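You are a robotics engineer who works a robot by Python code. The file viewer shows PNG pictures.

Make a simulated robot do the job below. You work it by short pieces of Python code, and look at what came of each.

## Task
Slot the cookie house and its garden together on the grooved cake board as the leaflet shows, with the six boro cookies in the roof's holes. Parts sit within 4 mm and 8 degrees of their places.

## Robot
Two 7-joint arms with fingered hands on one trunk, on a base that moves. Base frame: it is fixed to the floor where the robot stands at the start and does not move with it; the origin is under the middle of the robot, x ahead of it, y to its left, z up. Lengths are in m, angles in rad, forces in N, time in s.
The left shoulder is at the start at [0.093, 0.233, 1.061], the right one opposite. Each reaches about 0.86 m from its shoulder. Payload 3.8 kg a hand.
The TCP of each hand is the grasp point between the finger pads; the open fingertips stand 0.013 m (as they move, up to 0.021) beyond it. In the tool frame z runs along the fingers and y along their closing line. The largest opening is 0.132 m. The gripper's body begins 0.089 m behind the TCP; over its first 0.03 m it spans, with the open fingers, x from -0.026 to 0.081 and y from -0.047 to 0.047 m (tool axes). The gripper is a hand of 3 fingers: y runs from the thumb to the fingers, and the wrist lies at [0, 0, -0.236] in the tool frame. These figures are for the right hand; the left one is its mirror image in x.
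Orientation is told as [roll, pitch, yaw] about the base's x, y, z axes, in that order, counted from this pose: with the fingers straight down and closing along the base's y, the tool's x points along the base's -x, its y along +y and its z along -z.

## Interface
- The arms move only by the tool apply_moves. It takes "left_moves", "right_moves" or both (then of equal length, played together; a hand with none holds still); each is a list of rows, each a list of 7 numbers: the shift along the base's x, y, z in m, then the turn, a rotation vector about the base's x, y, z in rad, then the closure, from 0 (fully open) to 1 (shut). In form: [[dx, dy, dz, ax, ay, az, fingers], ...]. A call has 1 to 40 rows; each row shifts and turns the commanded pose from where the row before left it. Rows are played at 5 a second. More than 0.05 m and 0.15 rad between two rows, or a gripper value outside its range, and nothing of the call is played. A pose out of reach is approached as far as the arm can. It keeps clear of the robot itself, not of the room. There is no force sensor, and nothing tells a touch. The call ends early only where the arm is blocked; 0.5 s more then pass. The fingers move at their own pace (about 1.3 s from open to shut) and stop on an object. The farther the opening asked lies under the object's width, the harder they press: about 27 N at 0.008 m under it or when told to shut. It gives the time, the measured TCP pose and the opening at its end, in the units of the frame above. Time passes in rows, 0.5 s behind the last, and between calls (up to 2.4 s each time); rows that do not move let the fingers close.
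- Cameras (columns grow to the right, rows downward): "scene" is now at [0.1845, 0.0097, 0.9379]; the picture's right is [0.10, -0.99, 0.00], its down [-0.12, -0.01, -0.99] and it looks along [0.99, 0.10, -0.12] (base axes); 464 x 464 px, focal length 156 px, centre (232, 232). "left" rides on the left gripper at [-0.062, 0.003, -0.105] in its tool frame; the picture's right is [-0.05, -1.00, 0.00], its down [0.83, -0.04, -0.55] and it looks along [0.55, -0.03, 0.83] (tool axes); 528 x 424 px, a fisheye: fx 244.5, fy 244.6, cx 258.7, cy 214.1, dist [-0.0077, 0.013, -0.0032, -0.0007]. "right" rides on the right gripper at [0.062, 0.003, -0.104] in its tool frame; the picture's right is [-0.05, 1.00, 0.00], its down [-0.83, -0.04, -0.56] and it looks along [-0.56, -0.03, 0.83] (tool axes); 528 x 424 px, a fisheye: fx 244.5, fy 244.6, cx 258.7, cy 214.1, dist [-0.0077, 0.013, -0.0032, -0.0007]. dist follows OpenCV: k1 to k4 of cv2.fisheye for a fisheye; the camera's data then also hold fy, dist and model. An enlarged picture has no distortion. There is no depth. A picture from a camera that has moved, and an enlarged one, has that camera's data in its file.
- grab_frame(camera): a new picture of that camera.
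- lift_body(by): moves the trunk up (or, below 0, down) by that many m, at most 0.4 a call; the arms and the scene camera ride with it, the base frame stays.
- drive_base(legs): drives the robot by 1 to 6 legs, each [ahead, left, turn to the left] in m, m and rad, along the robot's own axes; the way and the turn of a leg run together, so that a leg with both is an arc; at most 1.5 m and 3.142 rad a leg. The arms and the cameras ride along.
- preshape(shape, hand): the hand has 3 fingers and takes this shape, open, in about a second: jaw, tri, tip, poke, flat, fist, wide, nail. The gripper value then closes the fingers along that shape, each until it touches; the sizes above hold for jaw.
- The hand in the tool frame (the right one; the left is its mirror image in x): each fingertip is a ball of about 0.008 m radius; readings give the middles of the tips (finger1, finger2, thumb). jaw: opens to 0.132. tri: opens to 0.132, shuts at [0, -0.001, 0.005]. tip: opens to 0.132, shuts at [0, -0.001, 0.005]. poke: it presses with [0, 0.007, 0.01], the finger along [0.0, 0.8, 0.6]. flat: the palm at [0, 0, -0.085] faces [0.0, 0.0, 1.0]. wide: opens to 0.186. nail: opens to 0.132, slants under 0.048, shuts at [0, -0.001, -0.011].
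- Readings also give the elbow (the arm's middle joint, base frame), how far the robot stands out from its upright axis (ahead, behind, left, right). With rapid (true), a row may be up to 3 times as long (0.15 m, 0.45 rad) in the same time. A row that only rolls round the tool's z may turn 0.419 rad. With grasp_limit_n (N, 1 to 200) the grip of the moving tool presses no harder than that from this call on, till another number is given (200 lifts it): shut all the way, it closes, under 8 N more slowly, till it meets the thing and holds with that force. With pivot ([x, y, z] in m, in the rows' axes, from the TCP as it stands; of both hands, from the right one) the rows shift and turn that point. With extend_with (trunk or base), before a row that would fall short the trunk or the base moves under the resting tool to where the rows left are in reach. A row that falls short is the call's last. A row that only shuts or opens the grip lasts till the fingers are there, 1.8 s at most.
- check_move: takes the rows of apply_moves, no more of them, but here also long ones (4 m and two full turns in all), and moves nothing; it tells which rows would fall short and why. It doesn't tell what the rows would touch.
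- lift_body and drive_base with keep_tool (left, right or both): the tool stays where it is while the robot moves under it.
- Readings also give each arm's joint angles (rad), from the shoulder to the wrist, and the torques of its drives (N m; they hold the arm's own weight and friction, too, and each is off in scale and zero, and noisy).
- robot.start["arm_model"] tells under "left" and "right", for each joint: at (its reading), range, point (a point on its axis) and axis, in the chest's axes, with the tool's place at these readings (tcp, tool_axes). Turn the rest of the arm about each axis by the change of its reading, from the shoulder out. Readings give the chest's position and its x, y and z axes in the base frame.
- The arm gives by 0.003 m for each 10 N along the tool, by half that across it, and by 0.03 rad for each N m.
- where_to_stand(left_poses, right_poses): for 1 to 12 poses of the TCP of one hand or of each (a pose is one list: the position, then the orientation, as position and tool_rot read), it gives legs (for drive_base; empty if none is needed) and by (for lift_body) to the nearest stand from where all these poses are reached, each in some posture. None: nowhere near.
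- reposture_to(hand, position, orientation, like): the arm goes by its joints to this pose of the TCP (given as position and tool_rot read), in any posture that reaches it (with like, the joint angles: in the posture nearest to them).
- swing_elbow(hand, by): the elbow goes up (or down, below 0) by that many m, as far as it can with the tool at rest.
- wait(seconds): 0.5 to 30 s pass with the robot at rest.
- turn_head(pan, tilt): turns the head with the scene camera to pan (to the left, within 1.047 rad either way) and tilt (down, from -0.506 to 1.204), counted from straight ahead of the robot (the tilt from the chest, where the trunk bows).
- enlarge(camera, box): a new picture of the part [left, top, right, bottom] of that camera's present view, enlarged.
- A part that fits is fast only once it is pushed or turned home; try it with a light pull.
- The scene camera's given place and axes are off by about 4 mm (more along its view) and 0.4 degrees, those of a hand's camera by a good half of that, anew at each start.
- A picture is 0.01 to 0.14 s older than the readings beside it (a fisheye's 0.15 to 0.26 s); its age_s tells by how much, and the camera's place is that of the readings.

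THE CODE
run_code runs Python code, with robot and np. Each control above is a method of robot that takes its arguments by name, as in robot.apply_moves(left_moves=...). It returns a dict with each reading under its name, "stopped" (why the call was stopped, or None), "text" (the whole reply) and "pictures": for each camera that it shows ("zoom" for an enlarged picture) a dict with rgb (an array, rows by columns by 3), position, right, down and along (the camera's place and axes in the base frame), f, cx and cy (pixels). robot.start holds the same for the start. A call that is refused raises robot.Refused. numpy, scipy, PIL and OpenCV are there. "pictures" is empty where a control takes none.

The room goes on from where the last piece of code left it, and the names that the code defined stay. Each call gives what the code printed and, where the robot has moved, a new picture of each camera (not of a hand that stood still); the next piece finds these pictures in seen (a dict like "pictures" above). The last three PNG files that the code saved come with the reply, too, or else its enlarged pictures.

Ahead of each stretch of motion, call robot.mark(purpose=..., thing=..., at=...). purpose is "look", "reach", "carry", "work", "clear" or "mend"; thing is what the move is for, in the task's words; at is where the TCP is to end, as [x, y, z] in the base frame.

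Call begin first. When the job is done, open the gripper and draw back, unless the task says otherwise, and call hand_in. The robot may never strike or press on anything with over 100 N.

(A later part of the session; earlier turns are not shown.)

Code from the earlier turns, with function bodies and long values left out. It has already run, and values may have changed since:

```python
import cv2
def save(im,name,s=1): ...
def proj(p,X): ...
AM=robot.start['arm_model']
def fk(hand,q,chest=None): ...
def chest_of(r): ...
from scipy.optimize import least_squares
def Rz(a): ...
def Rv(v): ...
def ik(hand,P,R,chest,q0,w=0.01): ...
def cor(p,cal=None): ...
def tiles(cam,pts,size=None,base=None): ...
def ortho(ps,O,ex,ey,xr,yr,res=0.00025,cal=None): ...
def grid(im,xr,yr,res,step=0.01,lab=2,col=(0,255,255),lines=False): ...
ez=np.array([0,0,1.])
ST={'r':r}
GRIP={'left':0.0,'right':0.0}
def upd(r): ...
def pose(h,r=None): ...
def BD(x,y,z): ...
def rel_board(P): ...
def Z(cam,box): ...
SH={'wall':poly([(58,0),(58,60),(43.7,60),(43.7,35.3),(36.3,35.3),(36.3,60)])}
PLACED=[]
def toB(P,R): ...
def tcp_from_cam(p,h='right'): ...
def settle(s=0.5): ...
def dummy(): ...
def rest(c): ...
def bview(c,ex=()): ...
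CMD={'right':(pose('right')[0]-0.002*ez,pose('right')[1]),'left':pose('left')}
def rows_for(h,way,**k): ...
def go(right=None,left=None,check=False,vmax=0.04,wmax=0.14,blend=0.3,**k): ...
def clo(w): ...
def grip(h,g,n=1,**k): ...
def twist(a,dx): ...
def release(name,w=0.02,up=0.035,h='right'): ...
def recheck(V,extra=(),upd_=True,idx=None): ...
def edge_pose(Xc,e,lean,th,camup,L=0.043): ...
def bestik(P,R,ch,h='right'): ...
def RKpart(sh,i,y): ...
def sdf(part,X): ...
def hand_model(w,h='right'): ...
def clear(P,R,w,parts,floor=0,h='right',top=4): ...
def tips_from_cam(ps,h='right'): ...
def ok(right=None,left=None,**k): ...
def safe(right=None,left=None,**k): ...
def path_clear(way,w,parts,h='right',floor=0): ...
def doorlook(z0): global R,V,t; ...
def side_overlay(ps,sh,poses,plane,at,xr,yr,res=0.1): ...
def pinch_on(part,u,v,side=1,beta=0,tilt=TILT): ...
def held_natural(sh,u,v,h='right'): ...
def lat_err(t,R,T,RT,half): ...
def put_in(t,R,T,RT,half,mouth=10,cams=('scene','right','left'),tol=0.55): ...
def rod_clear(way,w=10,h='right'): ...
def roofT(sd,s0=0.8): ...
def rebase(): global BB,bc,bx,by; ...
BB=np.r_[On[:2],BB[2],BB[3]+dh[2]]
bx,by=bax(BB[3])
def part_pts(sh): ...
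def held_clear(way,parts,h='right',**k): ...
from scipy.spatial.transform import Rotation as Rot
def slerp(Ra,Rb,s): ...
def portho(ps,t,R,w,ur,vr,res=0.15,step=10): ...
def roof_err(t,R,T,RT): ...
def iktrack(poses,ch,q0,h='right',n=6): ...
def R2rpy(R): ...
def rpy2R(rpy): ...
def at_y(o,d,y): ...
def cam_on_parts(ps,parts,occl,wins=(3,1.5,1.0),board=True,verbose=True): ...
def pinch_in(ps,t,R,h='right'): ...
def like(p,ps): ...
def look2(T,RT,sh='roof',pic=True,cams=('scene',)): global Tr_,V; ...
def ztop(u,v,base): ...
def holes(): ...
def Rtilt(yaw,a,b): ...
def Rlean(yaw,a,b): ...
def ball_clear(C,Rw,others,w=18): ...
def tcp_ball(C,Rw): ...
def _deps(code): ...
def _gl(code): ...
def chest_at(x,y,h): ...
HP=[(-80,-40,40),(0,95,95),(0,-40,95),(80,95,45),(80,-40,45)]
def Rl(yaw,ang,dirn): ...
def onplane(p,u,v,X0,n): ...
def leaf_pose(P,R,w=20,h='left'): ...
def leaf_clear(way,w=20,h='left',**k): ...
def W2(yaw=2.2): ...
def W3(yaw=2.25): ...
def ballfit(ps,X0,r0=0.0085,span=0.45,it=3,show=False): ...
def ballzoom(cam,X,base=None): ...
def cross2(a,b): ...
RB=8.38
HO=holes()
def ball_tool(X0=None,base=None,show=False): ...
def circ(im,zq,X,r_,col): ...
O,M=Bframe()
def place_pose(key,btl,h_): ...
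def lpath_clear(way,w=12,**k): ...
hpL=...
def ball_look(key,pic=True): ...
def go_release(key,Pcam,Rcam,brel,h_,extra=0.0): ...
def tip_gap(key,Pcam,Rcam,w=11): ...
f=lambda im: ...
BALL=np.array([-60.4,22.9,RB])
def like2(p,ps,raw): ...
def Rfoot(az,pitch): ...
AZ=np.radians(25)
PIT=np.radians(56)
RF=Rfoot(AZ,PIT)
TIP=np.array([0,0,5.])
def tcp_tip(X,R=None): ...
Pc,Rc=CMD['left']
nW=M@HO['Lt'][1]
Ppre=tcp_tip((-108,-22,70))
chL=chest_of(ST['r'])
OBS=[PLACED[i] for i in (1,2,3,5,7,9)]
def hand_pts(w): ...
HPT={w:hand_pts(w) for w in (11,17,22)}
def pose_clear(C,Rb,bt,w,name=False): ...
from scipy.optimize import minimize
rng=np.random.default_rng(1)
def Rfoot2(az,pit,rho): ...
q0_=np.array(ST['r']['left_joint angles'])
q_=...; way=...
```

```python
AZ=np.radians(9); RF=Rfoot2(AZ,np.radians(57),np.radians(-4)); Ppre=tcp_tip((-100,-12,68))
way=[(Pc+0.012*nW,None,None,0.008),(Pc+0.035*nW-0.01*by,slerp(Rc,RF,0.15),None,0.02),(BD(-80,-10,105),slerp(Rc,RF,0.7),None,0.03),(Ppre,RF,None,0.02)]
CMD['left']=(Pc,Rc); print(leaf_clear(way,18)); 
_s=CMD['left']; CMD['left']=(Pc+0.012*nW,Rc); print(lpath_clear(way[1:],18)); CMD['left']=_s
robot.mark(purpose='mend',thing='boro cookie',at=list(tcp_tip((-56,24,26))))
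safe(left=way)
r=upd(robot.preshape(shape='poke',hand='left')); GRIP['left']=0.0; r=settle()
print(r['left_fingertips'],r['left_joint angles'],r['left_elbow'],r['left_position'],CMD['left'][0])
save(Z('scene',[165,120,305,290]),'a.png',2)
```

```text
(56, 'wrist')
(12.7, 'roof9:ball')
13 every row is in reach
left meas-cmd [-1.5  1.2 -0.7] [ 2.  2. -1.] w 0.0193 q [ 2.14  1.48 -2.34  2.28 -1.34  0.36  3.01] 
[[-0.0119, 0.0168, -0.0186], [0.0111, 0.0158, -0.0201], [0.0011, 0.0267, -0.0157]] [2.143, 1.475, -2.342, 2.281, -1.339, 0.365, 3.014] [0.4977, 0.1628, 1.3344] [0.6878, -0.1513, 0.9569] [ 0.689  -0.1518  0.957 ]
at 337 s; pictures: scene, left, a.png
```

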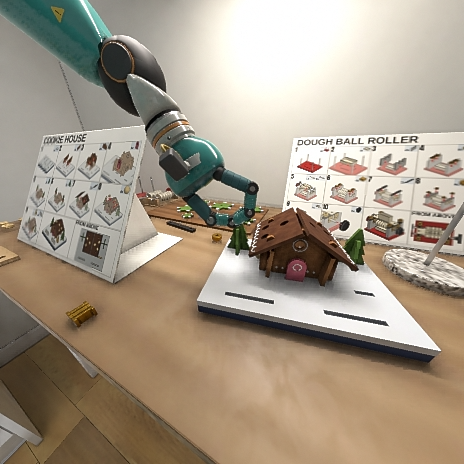

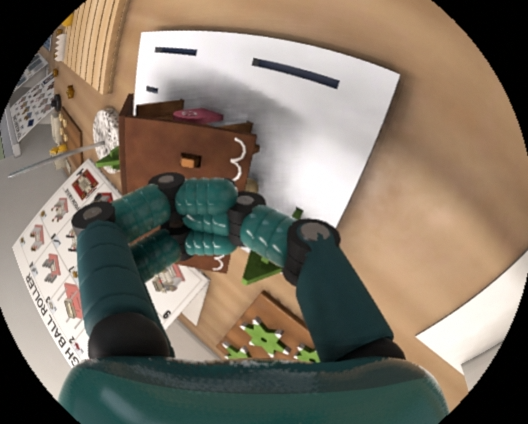

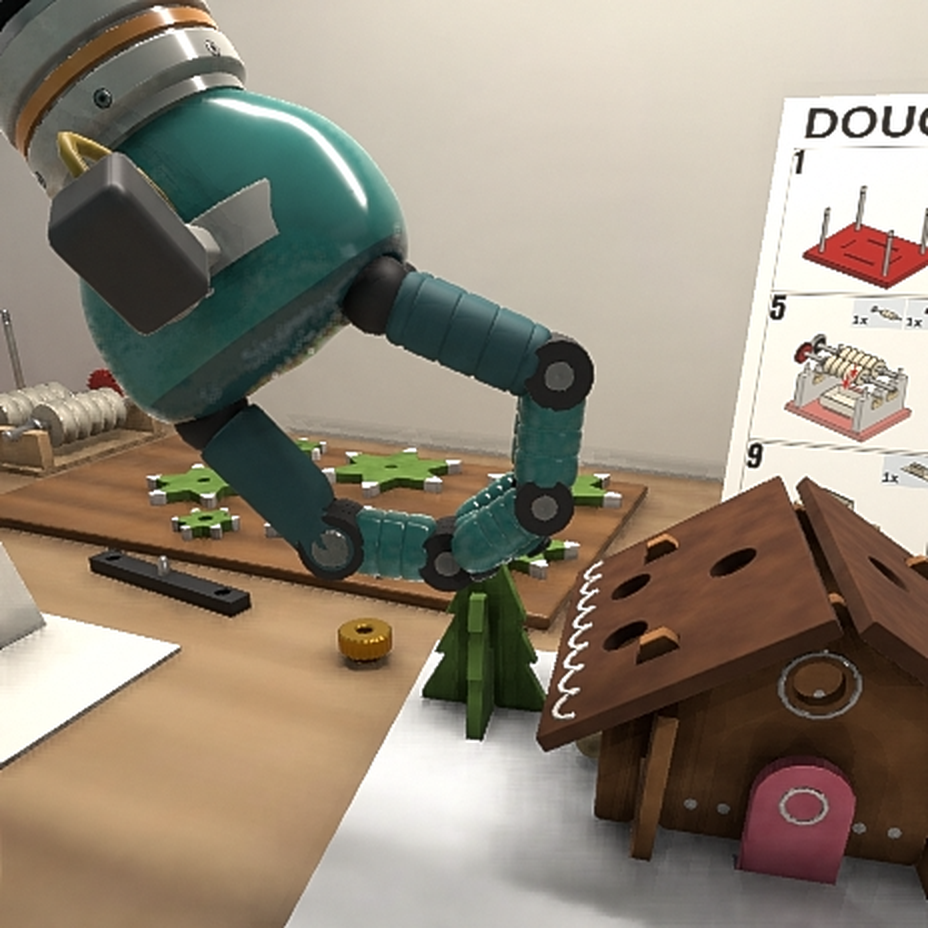

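```python
print(r['text'].split('\n')[0:8])
r=grip('left',0.0,grasp_limit_n=200); r=settle(); print(r['left_fingertips'],r['left_shape'],r['left_width'])
save(Z('scene',[165,120,305,290]),'a.png',2)
```

```text
['time_s: 337.4', 'left_position: [0.6878, -0.1513, 0.9569]', 'left_tool_rot: [0.573, -0.067, -2.64]', 'left_width: 0.0', 'left_shape: poke', 'left_fingertips: [[-0.0119, 0.0168, -0.0186], [0.0111, 0.0158, -0.0201], [0.0011, 0.0267, -0.0157]]', 'left_joint angles: [2.143, 1.475, -2.342, 2.281, -1.339, 0.365, 3.014]', 'left_joint torques: [11.83, -0.49, 2.97, -1.49, 0.1, -0.23, -0.02]']
left meas-cmd [-1.2  0.5 -0.2] [ 4. -1. -1.] w 0.0 q [ 2.14  1.48 -2.34  2.28 -1.34  0.36  3.01] 
[[-0.0119, 0.0168, -0.0186], [0.0111, 0.0158, -0.0201], [0.0011, 0.0267, -0.0157]] poke 0.0
at 338 s; pictures: scene, a.png
```

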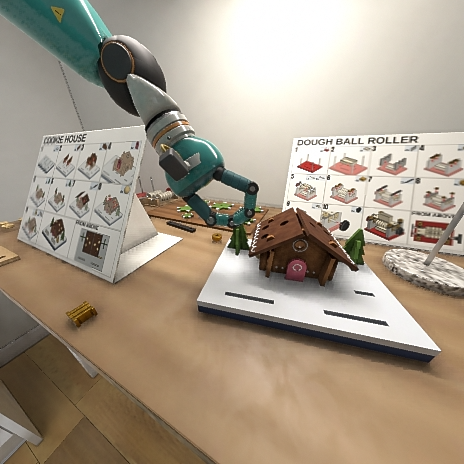

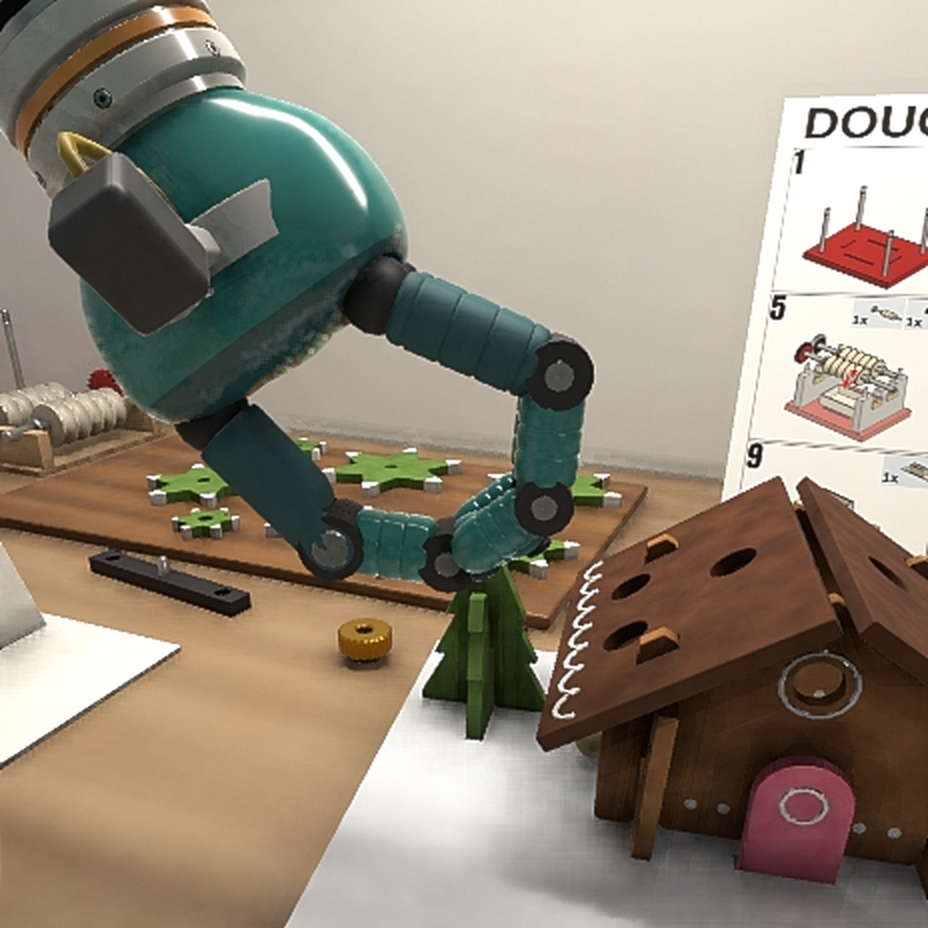

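```python
r=upd(robot.preshape(shape='poke',hand='left')); print(r['left_fingertips'],r['left_shape'],r['left_width'],r['time_s'])
print([l for l in r['text'].split('\n') if l.split(':')[0] not in robot.start]); dummy()
```

```text
[[-0.0119, 0.0168, -0.0186], [0.0111, 0.0158, -0.0201], [0.0011, 0.0267, -0.0157]] poke 0.0 339.2
[]
at 339 s; pictures: scene, a.png
```

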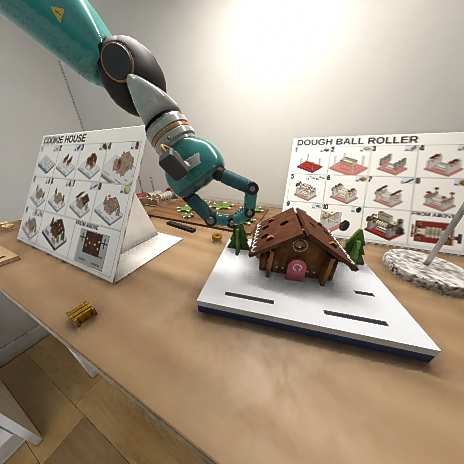

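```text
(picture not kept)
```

```python
b=rest('left'); ps=cam_on_parts(tiles('left',hpL,base=b),PLACED,[],verbose=False); Pcam,Rcam=tcp_from_cam(ps[0],'left'); print(np.round(rel_board(Pcam),1))
Vs=bview('scene',HP+[(-200,-20,180),(-60,-20,150),(-200,-20,60)])
def tortho(ps,P,R,x,yr,zr,res=0.2):
    yr=(yr[0]/1000,yr[1]/1000); zr=(zr[0]/1000,zr[1]/1000)
    return grid(ortho(ps,P+R[:,0]*x/1000,R[:,1],-R[:,2],yr,zr,res/1000),yr,zr,res/1000,step=0.01,lab=1)
save(np.hstack([tortho(Vs,Pcam,Rcam,-9,(-65,85),(-25,125)),tortho(Vs,Pcam,Rcam,-21,(-65,85),(-25,125))]),'a.png')
```

```text
[-101.6  -13.7   73.6]
at 339 s; pictures: a.png
```

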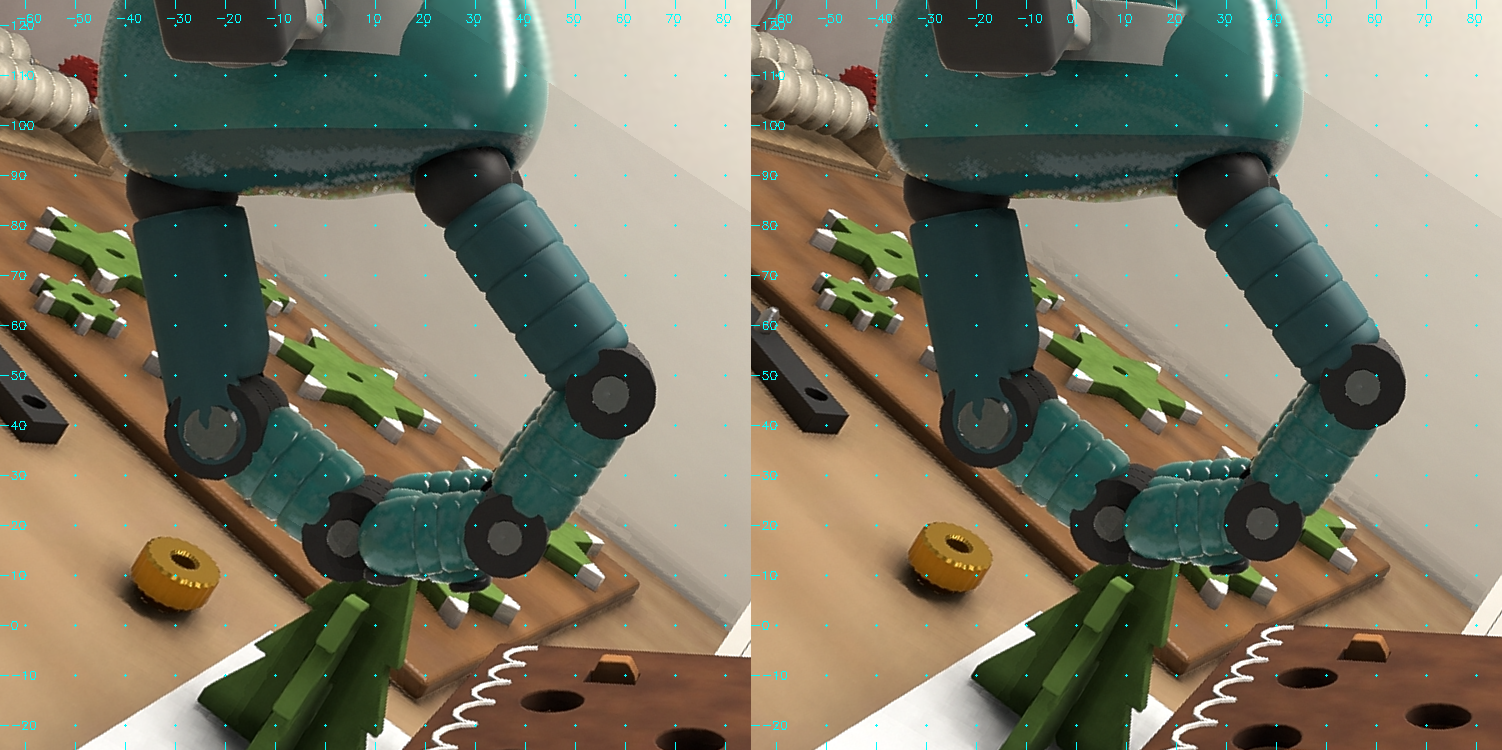

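```python
r=upd(robot.preshape(shape='jaw',hand='left')); print(r['left_fingertips'],r['left_shape'],r['left_width'],r['time_s'])
Vs=bview('scene',HP+[(-200,-20,180),(-30,-20,150),(-200,-20,20)]); imj=tortho(Vs,Pcam,Rcam,-9,(-95,95),(-25,105),0.25)
save(imj,'a.png')
```

```text
[[-0.012, 0.0692, 0.0058], [0.0114, 0.0698, 0.0063], [-0.0001, -0.0722, 0.0048]] jaw 0.1296 340.1
at 340 s; pictures: scene, left, a.png
```

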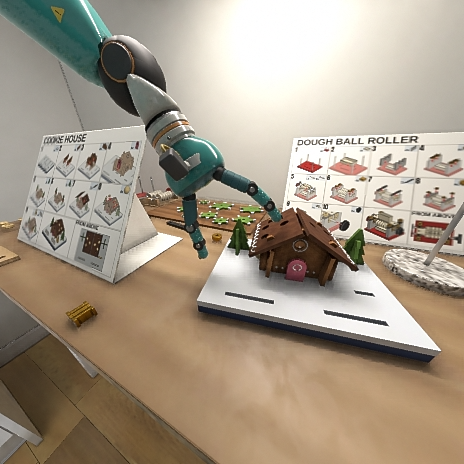

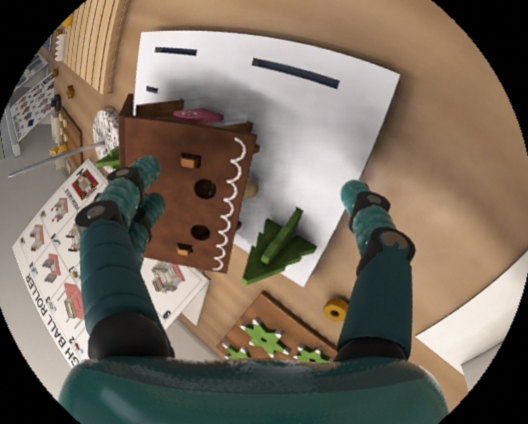

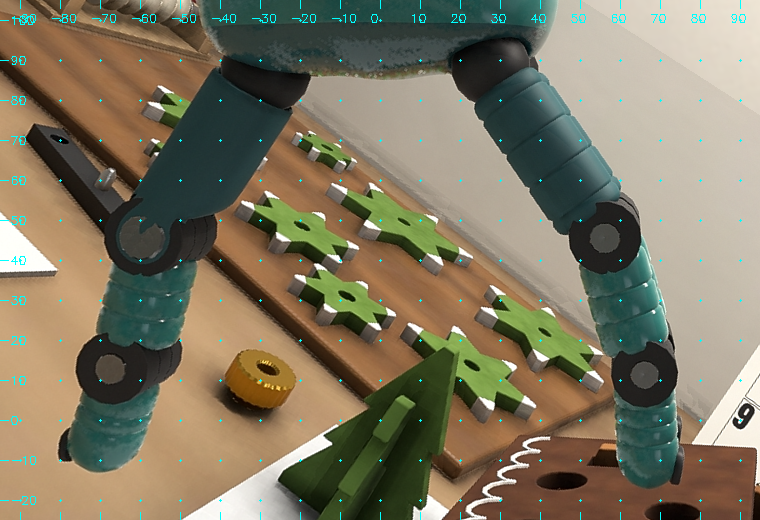

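```python
b=rest('left'); ps=cam_on_parts(tiles('left',hpL,base=b),PLACED,[],verbose=False); f_=ballfit(ps,BD(*BALL),RB/1000)
if f_: print(np.round(rel_board(f_[0]+f_[1]*(BB[2]+RB/1000-f_[0][2])/f_[1][2]),1),f_[3])
r=upd(robot.preshape(shape='poke',hand='left')); r=settle(); print(r['left_fingertips'],r['left_shape'],r['left_width'],r['time_s'])
Vs=bview('scene',HP+[(-200,-20,180),(-30,-20,150),(-200,-20,20)]); save(tortho(Vs,Pcam,Rcam,-9,(-65,85),(-25,105),0.16),'a.png')
```

```text
[-60.5  24.4   8.4] 44
[[-0.0125, 0.0155, -0.0206], [0.0115, 0.0165, -0.0205], [0.0002, 0.0268, -0.0157]] poke 0.0002 342.2
at 342 s; pictures: scene, left, a.png
```

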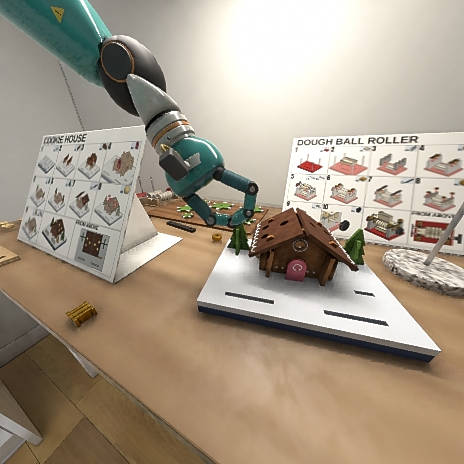

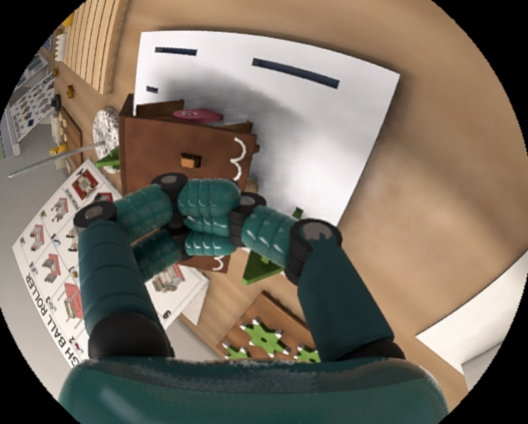

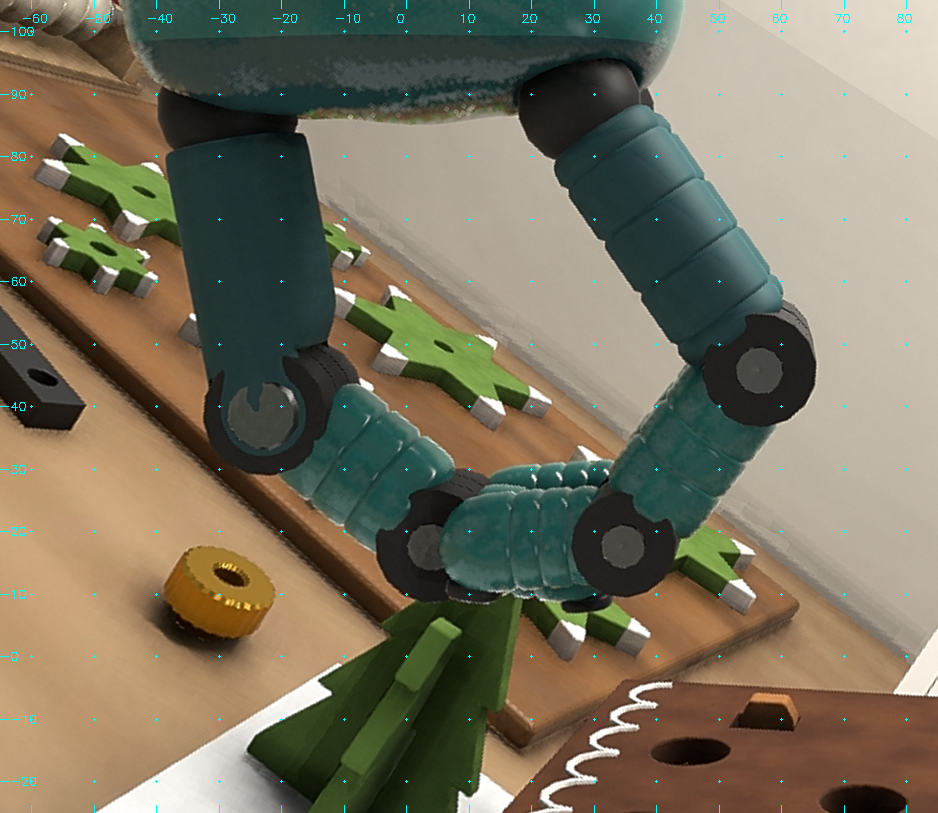

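```python
BALL=np.array([-60.5,23.8,RB])
def hand_pts(w):
    nm,X,rad=hand_model(w,'left'); yt=w/2+8.6
    X=np.vstack([X,[[45,0,-135]],[[12,yt+1,12],[-12,yt+1,12],[0,-yt-1,11.5]]]); return nm+['box','n1','n2','nt'],X,np.r_[rad,16,3,3,3]
HPT={w:hand_pts(w) for w in (11,17,24)}
def best_pinch(C,yaws=np.arange(1.5,3.3,0.15),leans=(0,0.15,0.3,0.42)):
    best=(-99,)
    for yaw in yaws:
        for ln in leans:
            for dr in (np.radians([150,180,210,240,270]) if ln else [0]):
                Rw=Rl(yaw,ln,dr+BB[3]-np.pi/2); Rb=M.T@Rw; nm,X,rad=HPT[24]; W=C+(X-np.array([0,2.5,10.3]))@Rb.T
                if (W[:,2]-rad).min()<0.2: continue
                d=(np.min([sdf(p_,W) for p_ in OBS],axis=0)-rad).min()-ln*3
                if d>best[0]: best=(round(float(d+ln*3),1),round(float(yaw),2),ln,int(np.degrees(dr)))
    return best
for y_ in (10,0,-10,-20):
    print(y_,[(x_,best_pinch(np.array([x_,y_,RB]))) for x_ in (-80,-90,-100,-110)])
```

```text
10 [(-80, (-4.5, 1.65, 0.42, 150)), (-90, (-2.1, 1.65, 0.15, 180)), (-100, (0.6, 1.5, 0.15, 239)), (-110, (3.1, 2.55, 0.3, 210))]
0 [(-80, (-2.0, 2.1, 0.15, 270)), (-90, (1.5, 1.8, 0.15, 239)), (-100, (3.2, 1.65, 0.15, 270)), (-110, (5.5, 2.4, 0.3, 180))]
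-10 [(-80, (3.2, 2.25, 0.15, 270)), (-90, (4.5, 1.95, 0.15, 239)), (-100, (5.9, 1.65, 0.15, 239)), (-110, (9.0, 2.25, 0.3, 180))]
-20 [(-80, (7.9, 2.25, 0.15, 239)), (-90, (10.7, 2.1, 0.15, 239)), (-100, (12.6, 2.1, 0.15, 270)), (-110, (16.9, 2.25, 0.42, 180))]
at 342 s; pictures: none, as the robot has not moved
```

```python
robot.mark(purpose='mend',thing='boro cookie',at=list(BD(-56,29,26)))
r=upd(robot.preshape(shape='jaw',hand='left')); GRIP['left']=0.0
r=upd(robot.drive_base(legs=[[-0.14,0,0]])); print(r['stopped'],r['robot x, y, heading'])
for h in ('left','right'): CMD[h]=pose(h)
print(r['left_position'],r['left_joint angles'],r['left_fingertips']); chL=chest_of(r)
WF=76; TIP=np.array([0,-(WF/2+8.6)-1.5,4.2]); AZ=np.radians(48); RF=Rfoot(AZ,np.radians(17)); FD=np.array([np.cos(AZ),np.sin(AZ),0])
Pc,Rc=CMD['left']; T0=BALL+np.array([0,0,22])-48*FD; print(T0)
way=[(tcp_tip(T0-30*FD+[0,0,18]),slerp(Rc,RF,0.75),clo(WF/1000),0.03),(tcp_tip(T0),RF,None,0.015)]
print(ok(left=way+[(tcp_tip(BALL+[0,0,17]+8*FD),RF,None,0.02),(tcp_tip(BALL+[0,0,17]-70*FD),RF,None,0.02)]),leaf_clear(way,100))
q_=np.array(r['left_joint angles'])
for w_ in way+[(tcp_tip(BALL+[0,0,17]+8*FD),RF),(tcp_tip(BALL+[0,0,17]-70*FD),RF)]: q_,e,er,m=ik('left',w_[0],w_[1],chL,q_,w=0.003); print(np.round(q_,2),round(m,2),np.round(fk('left',q_,chL)[2][3],2))
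dummy()
```

```text
None [0.1572, -0.3131, -0.042]
[0.5475, -0.1465, 0.9573] [2.143, 1.475, -2.342, 2.281, -1.339, 0.365, 3.014] [[-0.0122, 0.0738, 0.0052], [0.0126, 0.074, 0.0048], [-0.0002, -0.0745, 0.0043]]
[-92.6183 -11.871   30.38  ]
16 left hand would fall short: row 1, 2, 3, 4, 5, 6, 7, 8 (row 1: joint 3, 7 at its end (1 is at the shoulder); short by 0.006 m and 0.052 rad; another posture of the arm reaches the last pose; with extend_with the robot looks for a place from which the rows are in reach)
False (88, 'box')
[ 0.43  0.96 -0.34  2.23  0.64 -0.89  0.45] 0.29 [0.3  0.17 1.01]
[ 0.33  0.65 -0.32  2.15  0.23 -0.82  0.5 ] 0.36 [0.28 0.1  0.93]
[ 0.52  0.69 -0.47  1.96  0.18 -0.75  0.65] 0.55 [0.34 0.1  0.95]
[ 0.25  0.63 -0.28  2.21  0.24 -0.82  0.45] 0.3 [0.25 0.1  0.92]
at 345 s; pictures: scene, right, left, a.png
```

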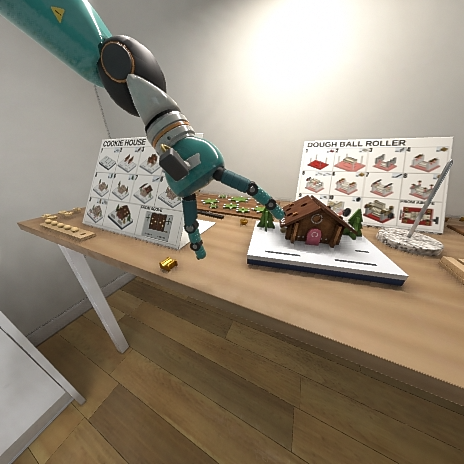

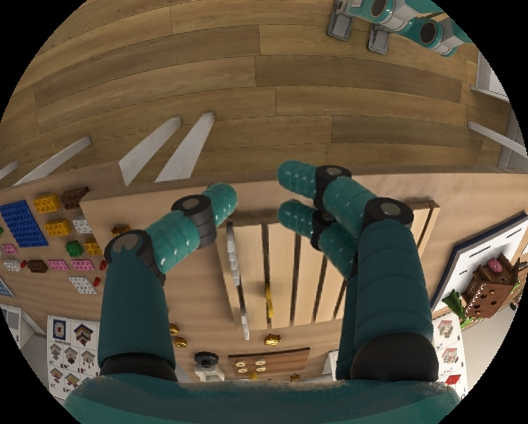

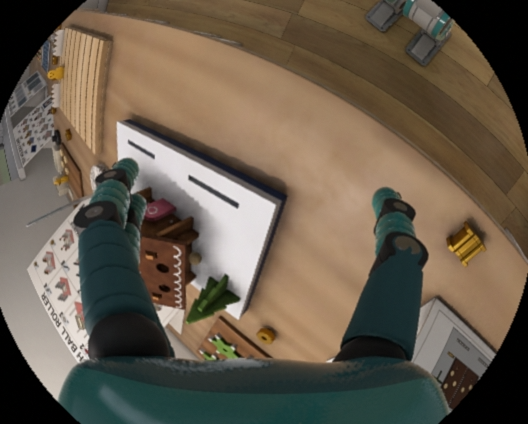

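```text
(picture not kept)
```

```python
qa=np.array(ST['r']['left_joint angles']); Ppre=tcp_tip(T0-25*FD+[0,0,22])
def ik_near(h,P,R,ch,qs,wq=0.05):
    lo,hi=np.array(AM[h]['range']).T
    def f(q): p,Rt,_=fk(h,q,ch); return np.r_[(p-P)*10,Rot.from_matrix(Rt@R.T).as_rotvec(),wq*0.05*(q-qs)]
    s_=least_squares(f,np.clip(qs,lo+1e-3,hi-1e-3),bounds=(lo,hi)); return s_.x,np.linalg.norm(f(s_.x)[:6])
for seed in ([1.8,1.4,-2.0,2.1,-0.6,-0.8,2.6],[1.4,1.3,-1.5,2.1,-0.3,-0.8,2.0],[0.9,1.1,-0.9,2.1,0.1,-0.8,1.2]):
    qb,e=ik_near('left',Ppre,RF,chL,np.array(seed)); print(np.round(qb,2),round(e,4),np.round(fk('left',qb,chL)[2][3],2))
    way=[]
    for s_ in np.linspace(0,1,7)[1:]:
        P_,R_,pts=fk('left',qa*(1-s_)+qb*s_,chL); way.append((Pc*(1-s_)+Ppre*s_+0.02*np.sin(np.pi*s_)*ez,R_ if s_<1 else RF,clo(WF/1000),0.03))
        print('    ',np.round(P_,3),np.round(R_[:,2],2),np.round(R_[:,1],2))
    print(ok(left=way+[(tcp_tip(T0),RF,None,0.015),(tcp_tip(BALL+[0,0,17]+8*FD),RF,None,0.02),(tcp_tip(BALL+[0,0,17]-70*FD),RF,None,0.02)]))
dummy()
```

```text
[ 1.74  1.24 -2.19  2.29 -0.44 -1.03  2.27] 0.0 [0.42 0.14 1.26]
     [ 0.557 -0.188  0.971] [ 0.26 -0.65 -0.71] [ 0.42 -0.59  0.69]
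     [ 0.577 -0.215  0.986] [ 0.36 -0.73 -0.58] [ 0.4  -0.44  0.8 ]
     [ 0.605 -0.225  0.998] [ 0.49 -0.75 -0.45] [ 0.37 -0.29  0.88]
     [ 0.634 -0.217  1.002] [ 0.64 -0.68 -0.36] [ 0.33 -0.18  0.93]
     [ 0.661 -0.193  0.998] [ 0.78 -0.55 -0.31] [ 0.29 -0.12  0.95]
     [ 0.679 -0.156  0.985] [ 0.89 -0.36 -0.29] [ 0.27 -0.11  0.96]
22 every row is in reach
True
[ 1.28  1.34 -1.62  2.3  -0.32 -0.91  1.92] 0.0 [0.39 0.18 1.19]
     [ 0.555 -0.196  0.974] [ 0.25 -0.67 -0.69] [ 0.38 -0.59  0.71]
     [ 0.574 -0.229  0.994] [ 0.34 -0.77 -0.53] [ 0.34 -0.43  0.84]
     [ 0.602 -0.24   1.01 ] [ 0.48 -0.79 -0.39] [ 0.3  -0.27  0.92]
     [ 0.634 -0.23   1.016] [ 0.63 -0.72 -0.29] [ 0.26 -0.16  0.95]
     [ 0.662 -0.201  1.008] [ 0.78 -0.57 -0.26] [ 0.24 -0.1   0.96]
     [ 0.679 -0.156  0.985] [ 0.89 -0.36 -0.29] [ 0.27 -0.11  0.96]
22 every row is in reach
True
[ 0.64  1.19 -0.83  2.29 -0.07 -0.82  1.34] 0.0 [0.33 0.19 1.08]
     [ 0.548 -0.22   0.975] [ 0.21 -0.71 -0.67] [ 0.32 -0.6   0.74]
     [ 0.562 -0.27   1.002] [ 0.28 -0.84 -0.46] [ 0.23 -0.41  0.88]
     [ 0.59  -0.29   1.028] [ 0.42 -0.87 -0.28] [ 0.17 -0.23  0.96]
     [ 0.628 -0.275  1.038] [ 0.61 -0.78 -0.17] [ 0.13 -0.11  0.99]
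     [ 0.663 -0.227  1.025] [ 0.79 -0.6  -0.17] [ 0.16 -0.08  0.98]
     [ 0.679 -0.156  0.985] [ 0.89 -0.36 -0.29] [ 0.27 -0.11  0.96]
24 every row is in reach
True
at 345 s; pictures: scene, a.png
```

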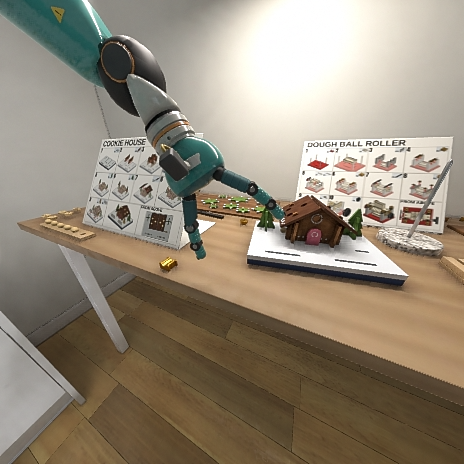

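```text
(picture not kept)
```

```python
_hm_old=hand_model
def jaw_links(w):
    yt=w/2+8.6; sl=np.radians(38-(w-10)*53/120); out=[]
    for base,tip,L in ((np.array([27.,-90]),np.array([yt,4.2]),(51,34,21)),(np.array([30.,-90]),np.array([yt,5.]),(49.5,34,21))):
        dip=tip+L[2]*np.array([np.sin(sl),-np.cos(sl)]); d=dip-base; D=min(np.linalg.norm(d),L[0]+L[1]-0.01); u=d/np.linalg.norm(d)
        a=(L[0]**2-L[1]**2+D*D)/(2*D); pip=base+a*u+np.sqrt(max(L[0]**2-a*a,0))*np.array([u[1],-u[0]]); out.append((tip,dip,pip,base))
    return out
def hand_model2(w,h='left',dy=-1.5):
    (t0,t1,t2,t3),(f0,f1,f2,f3)=jaw_links(w); out=[]
    def cap(nm,a,b,ra,rb,n=6):
        for s_ in np.linspace(0,1,n): out.append((nm,np.array(a)*(1-s_)+np.array(b)*s_,ra*(1-s_)+rb*s_))
    for nm,x in (('f1',12),('f2',-12)):
        P_=[(x,p_[0]+dy,p_[1]) for p_ in (f0,f1,f2,f3)]; cap(nm+'d',P_[0],P_[1],8,9); cap(nm+'m',P_[1],P_[2],9,9.5); cap(nm+'p',P_[2],P_[3],10,10.5)
    P_=[(0,-p_[0]+dy,p_[1]) for p_ in (t0,t1,t2,t3)]; cap('td',P_[0],P_[1],8.5,9.5); cap('tm',P_[1],P_[2],9.5,10.5); cap('tp',P_[2],P_[3],11,12)
    for y in(-20,0,20): cap('body',(0,y,-112),(0,y*0.4,-170),27,30)
    cap('wrist',(0,0,-170),(0,0,-236),38,48); cap('cam',(-62,0,-108),(-72,0,-125),17,17,2); cap('box',(45,0,-125),(45,0,-145),16,16,2)
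    return [o[0] for o in out],np.array([o[1] for o in out]),np.array([o[2] for o in out])
print([np.round(p_,1) for p_ in jaw_links(76)[0]],[np.round(p_,1) for p_ in jaw_links(128)[0]])
def clear2(P,R,w,top=4):
    nm,X,rad=hand_model2(w); Pb,Rb=toB(P,R); W=Pb+X@Rb.T; res={}
    for j,p_ in enumerate(PLACED): d=sdf(p_,W)-rad; i=np.argmin(d); res[f'{p_[0]}{j}:{nm[i]}']=round(float(d[i]),1)
    d=np.where((np.abs(W[:,0])<140+rad)&(np.abs(W[:,1])<100+rad),W[:,2],W[:,2]+24)-rad; i=np.argmin(d); res['floor:'+nm[i]]=round(float(d[i]),1)
    return sorted(res.items(),key=lambda x:x[1])[:top]
RF=Rfoot(AZ,np.radians(12.5)); Ppre=tcp_tip(T0-25*FD+[0,0,22])
qb,e=ik_near('left',Ppre,RF,chL,np.array([1.8,1.4,-2.0,2.1,-0.6,-0.8,2.6])); way=[]
for s_ in np.linspace(0,1,7)[1:]:
    P_,R_,pts=fk('left',qa*(1-s_)+qb*s_,chL); way.append((Pc*(1-s_)+Ppre*s_+0.02*np.sin(np.pi*s_)*ez,R_ if s_<1 else RF,clo(WF/1000),0.035))
way.append((tcp_tip(T0),RF,None,0.015))
for w_ in way: print(clear2(w_[0],w_[1],100 if w_ is way[0] else 76,2),leaf_pose(w_[0],w_[1],76))
print('in',clear2(tcp_tip(BALL+[0,0,17.5]+7*FD),RF,76))
assert ok(left=way+[(tcp_tip(BALL+[0,0,17]+8*FD),RF,None,0.02),(tcp_tip(BALL+[0,0,17]-70*FD),RF,None,0.02)])
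if min(clear2(w_[0],w_[1],76,1)[0][1] for w_ in way)>8:
    safe(left=way); r=settle(); print(r['left_fingertips'],r['left_elbow'])
```

```text
[array([46.6,  4.2]), array([ 49.8, -16.5]), array([ 58.1, -49.5]), array([ 27., -90.])] [array([72.6,  4.2]), array([ 67.5, -16.2]), array([ 56.4, -48.3]), array([ 27., -90.])]
[('floor:td', 57.5), ('roof9:f1d', 97.2)] (94, 'box')
[('floor:td', 72.8), ('roof9:f1d', 96.4)] (78, 'box')
[('floor:td', 52.9), ('roof9:td', 83.9)] (71, 'box')
[('floor:td', 53.1), ('roof9:td', 60.0)] (71, 'box')
[('roof9:td', 38.2), ('floor:td', 49.6)] (80, 'box')
[('roof9:td', 24.2), ('floor:tp', 41.8)] (97, 'box')
[('roof9:td', 11.9), ('floor:tp', 19.8)] (93, 'box')
in [('wall1:td', 2.0), ('roof9:tm', 2.8), ('gable3:tm', 11.5), ('floor:tp', 15.3)]
22 every row is in reach
15 every row is in reach
left meas-cmd [-0.3  1.   1. ] [ 2. -5.  2.] w 0.0763 q [ 0.77  1.18 -1.08  2.17 -0.37 -0.8   1.63] 
[[-0.0119, 0.0448, 0.0058], [0.0121, 0.0452, 0.005], [0.0, -0.047, 0.0041]] [0.3569, 0.1831, 1.0833]
at 349 s; pictures: scene, left
```

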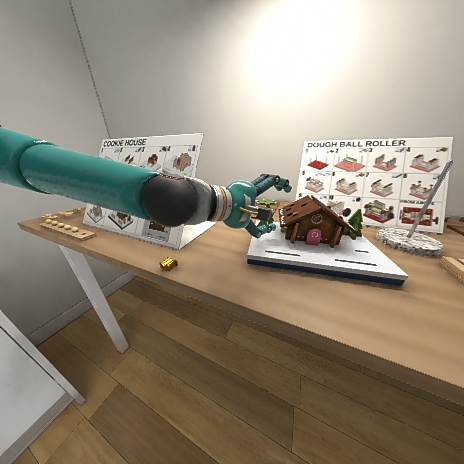

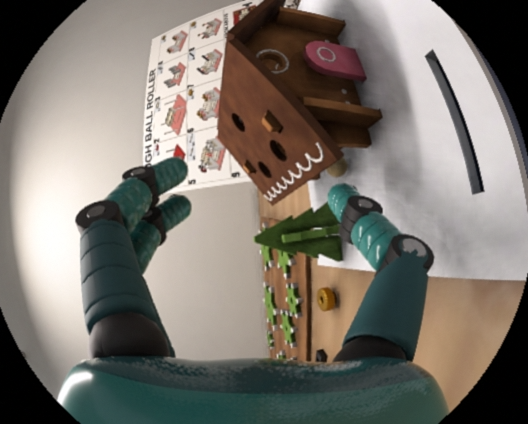

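```python
hpB=[BD(*e) for e in [(-140,-100,0),(-140,100,0),(-107,50,72),(0,95,95),(0,-40,95),(-80,-40,40),(80,-40,40),(140,-100,0)]]
def foot_look(pic=True):
    global BALL,PSL
    b=rest('left'); ps=cam_on_parts(tiles('left',hpB,base=b),PLACED,[],verbose=False); PSL=ps; Pc_,Rc_=tcp_from_cam(ps[0],'left')
    tip=rel_board(Pc_+Rc_@TIP/1000); f_=ballfit(ps,BD(*BALL),RB/1000)
    if f_ and f_[3]>=18:
        BALL=rel_board(f_[0]+f_[1]*(BB[2]+RB/1000-f_[0][2])/f_[1][2]); print('ball',np.round(BALL,1),f_[3],'by size',np.round(rel_board(f_[0]+f_[1]*RB/1000/np.sin(f_[2])),1))
    else: print('ball not fitted',f_ and f_[3])
    d=tip-BALL; print('tip',np.round(tip,1),'from ball: along',round(d@FD,1),'left',round(d@np.cross(ez,FD),1),'| cam shift',np.round(rel_board(ps[0]['position'])-rel_board(b['position']),1),clear2(Pc_,Rc_,WF,3))
    if pic:
        raw=rest('scene'); Vs=bview('scene',HP); uv=proj(cor(raw),BD(*(tip-12*FD)))[0]
        z1=like2(Z('scene',[int(uv[0]-27),int(uv[1]-27),int(uv[0]+27),int(uv[1]+27)]),Vs,raw)
        uv=proj(cor(b),BD(*tip))[0]; z2=like2(Z('left',[int(uv[0]-55),int(uv[1]-55),int(uv[0]+55),int(uv[1]+55)]),ps,b); ims=[]
        for z_ in (z1,z2):
            im=np.clip(z_['rgb'].astype(float)*1.35,0,255).astype(np.uint8); circ(im,cor(z_),BD(*tip),0.0083,(255,255,0)); circ(im,cor(z_),BD(*BALL),RB/1000,(255,0,0)); ims.append(cv2.resize(im,(740,740),interpolation=cv2.INTER_CUBIC))
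        ims[1]=np.rot90(ims[1],-1); save(np.hstack(ims),'a.png')
    else: dummy()
    return tip
tip=foot_look()
```

```text
ball [-60.5  24.4   8.4] 44 by size [-60.9  23.3   9.1]
tip [-92.7 -14.5  32. ] from ball: along -50.5 left -2.1 | cam shift [-0.8 -1.7  0.2] [('roof9:td', 11.1), ('floor:tp', 21.5), ('gable3:td', 24.5)]
at 349 s; pictures: a.png
```

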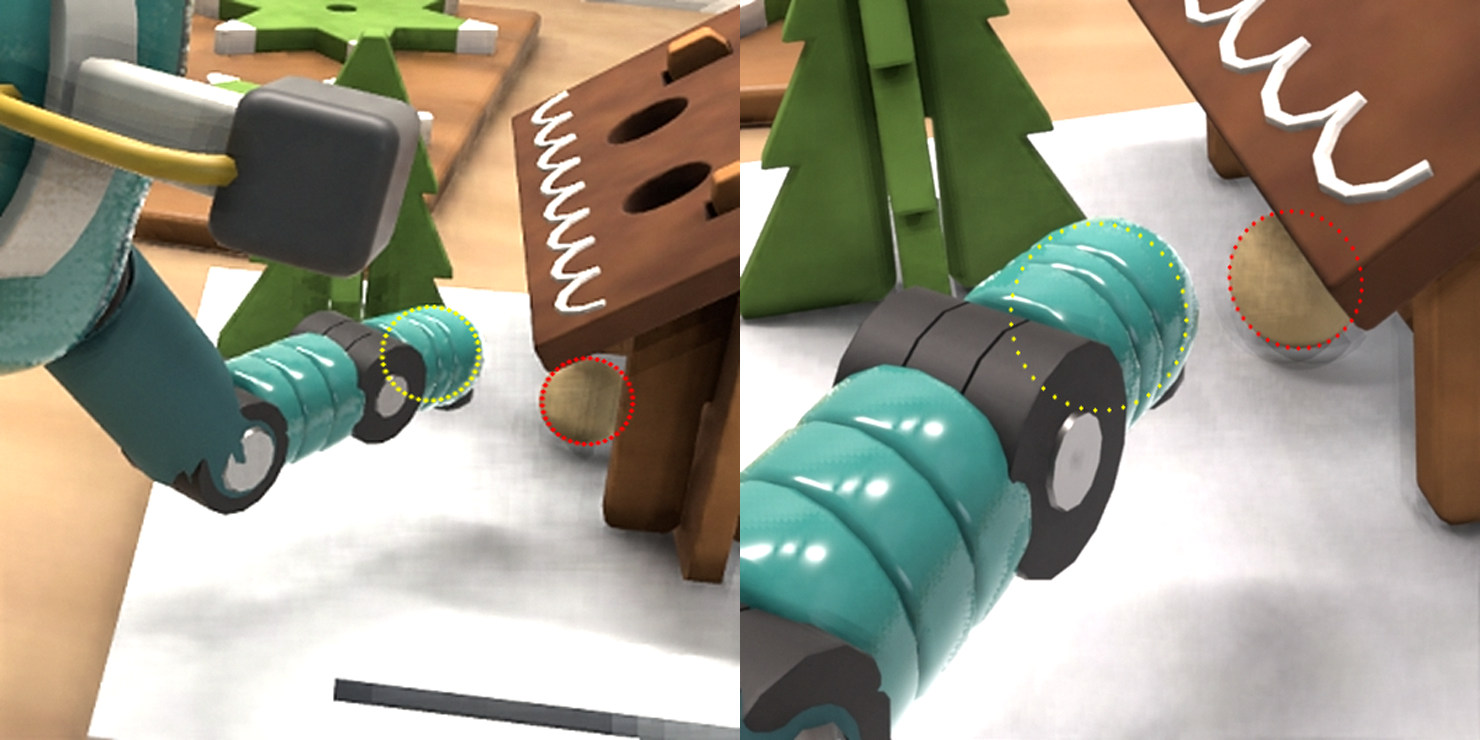

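```python
FL=np.cross(ez,FD)
def foot_go(tip,pts,R=None,v=0.006):
    """pts: (along,left,z) of the thumb's tip from the cookie; tip: where the tip was seen"""
    Pc,Rc=CMD['left']; R=Rc if R is None else R; T_=Pc+Rc@TIP/1000; way=[]
    for p_ in pts:
        X=np.r_[BALL[:2],0]+p_[0]*FD+p_[1]*FL+p_[2]*ez; way.append((T_+M@(X-tip)/1000-R@TIP/1000,R,None,p_[3] if len(p_)>3 else v))
    safe(left=way,blend=0); return settle()
RF=Rfoot(AZ,np.radians(9.5))
r=foot_go(tip,[(-34,9,28.0,0.012),(-14,11,27.6,0.008)],RF)
tip=foot_look()
```

```text
5 every row is in reach
left meas-cmd [-0.2  0.5  0.3] [0. 1. 1.] w 0.0763 q [ 0.78  1.11 -1.06  2.03 -0.44 -0.71  1.68] 
ball [-60.6  24.6   8.4] 31 by size [-60.2  25.9   7.5]
tip [-77.7  21.9  27.6] from ball: along -13.5 left 10.9 | cam shift [-1.1 -1.   0.3] [('roof9:td', 4.0), ('floor:tp', 14.2), ('treeL5:td', 16.1)]
at 351 s; pictures: scene, left, a.png
```

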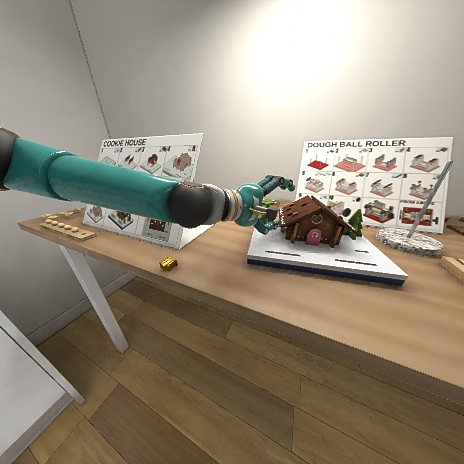

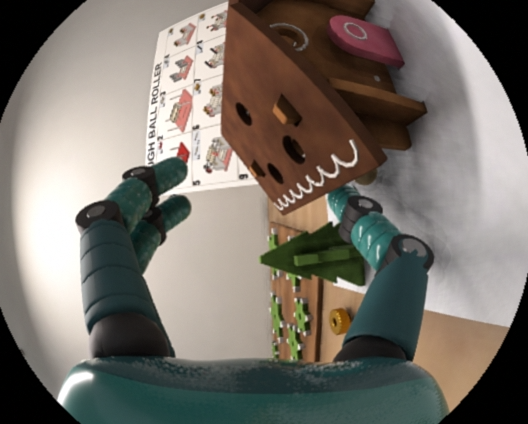

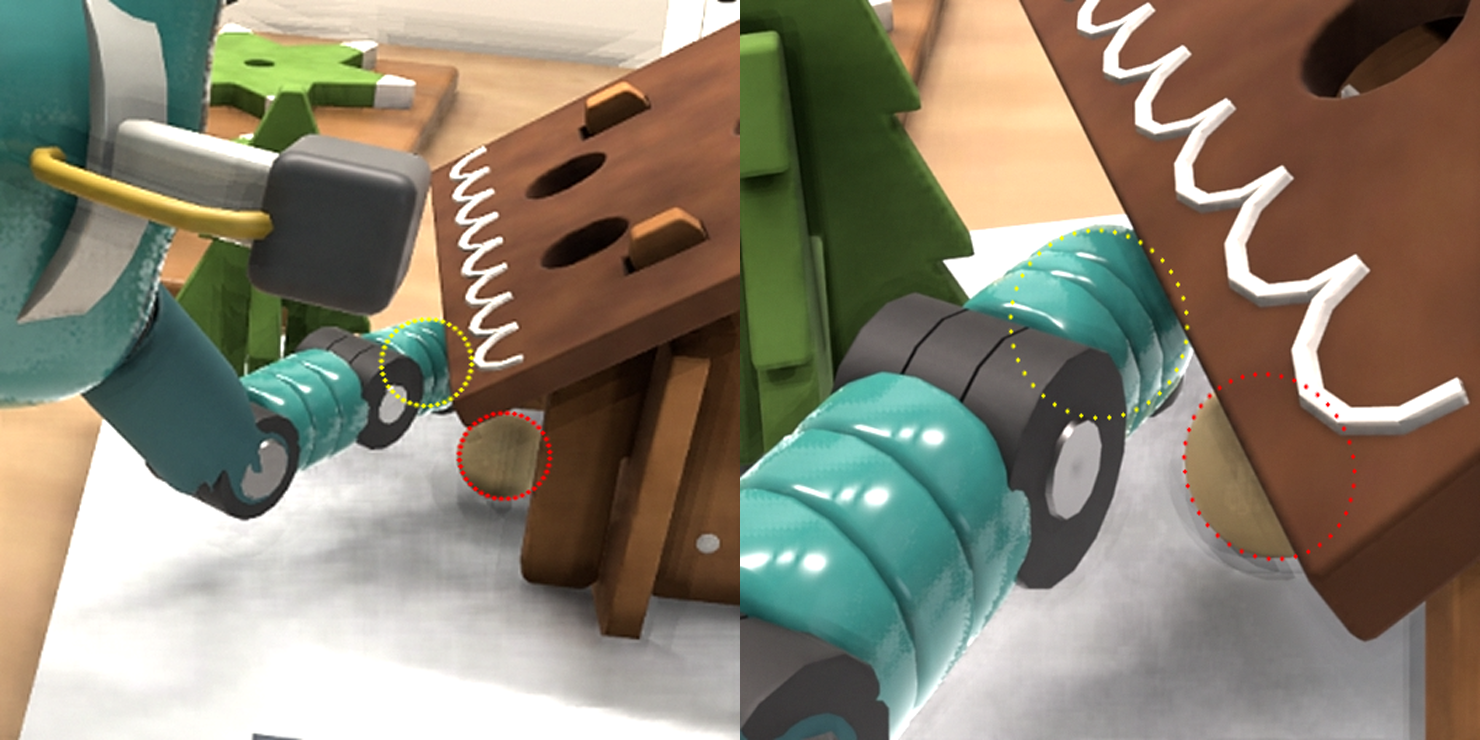

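```python
r=foot_go(tip,[(10,10,27.5,0.006),(9.3,1.0,27.3,0.004)])
def ball_scene():
    global BALL
    Vs=bview('scene',HP); f_=ballfit(Vs,BD(*BALL),RB/1000)
    if f_: X=rel_board(f_[0]+f_[1]*(BB[2]+RB/1000-f_[0][2])/f_[1][2]); print('scene: ball',np.round(X,1),f_[3]); return X
_b=BALL.copy(); tip=foot_look(); ball_scene(); print(_b)
```

```text
7 every row is in reach
left meas-cmd [-0.3  0.4 -0.2] [2. 0. 1.] w 0.0762 q [ 0.84  1.05 -1.08  1.96 -0.42 -0.71  1.66] 
ball not fitted 14
tip [-56.2  32.5  26.2] from ball: along 8.8 left 2.0 | cam shift [-0.4 -1.2  1.1] [('wall1:td', 2.5), ('roof9:tm', 3.9), ('floor:tp', 12.9)]
scene: ball [-60.7  23.8   8.4] 31
[-60.5681  24.6367   8.38  ]
at 353 s; pictures: scene, left, a.png
```

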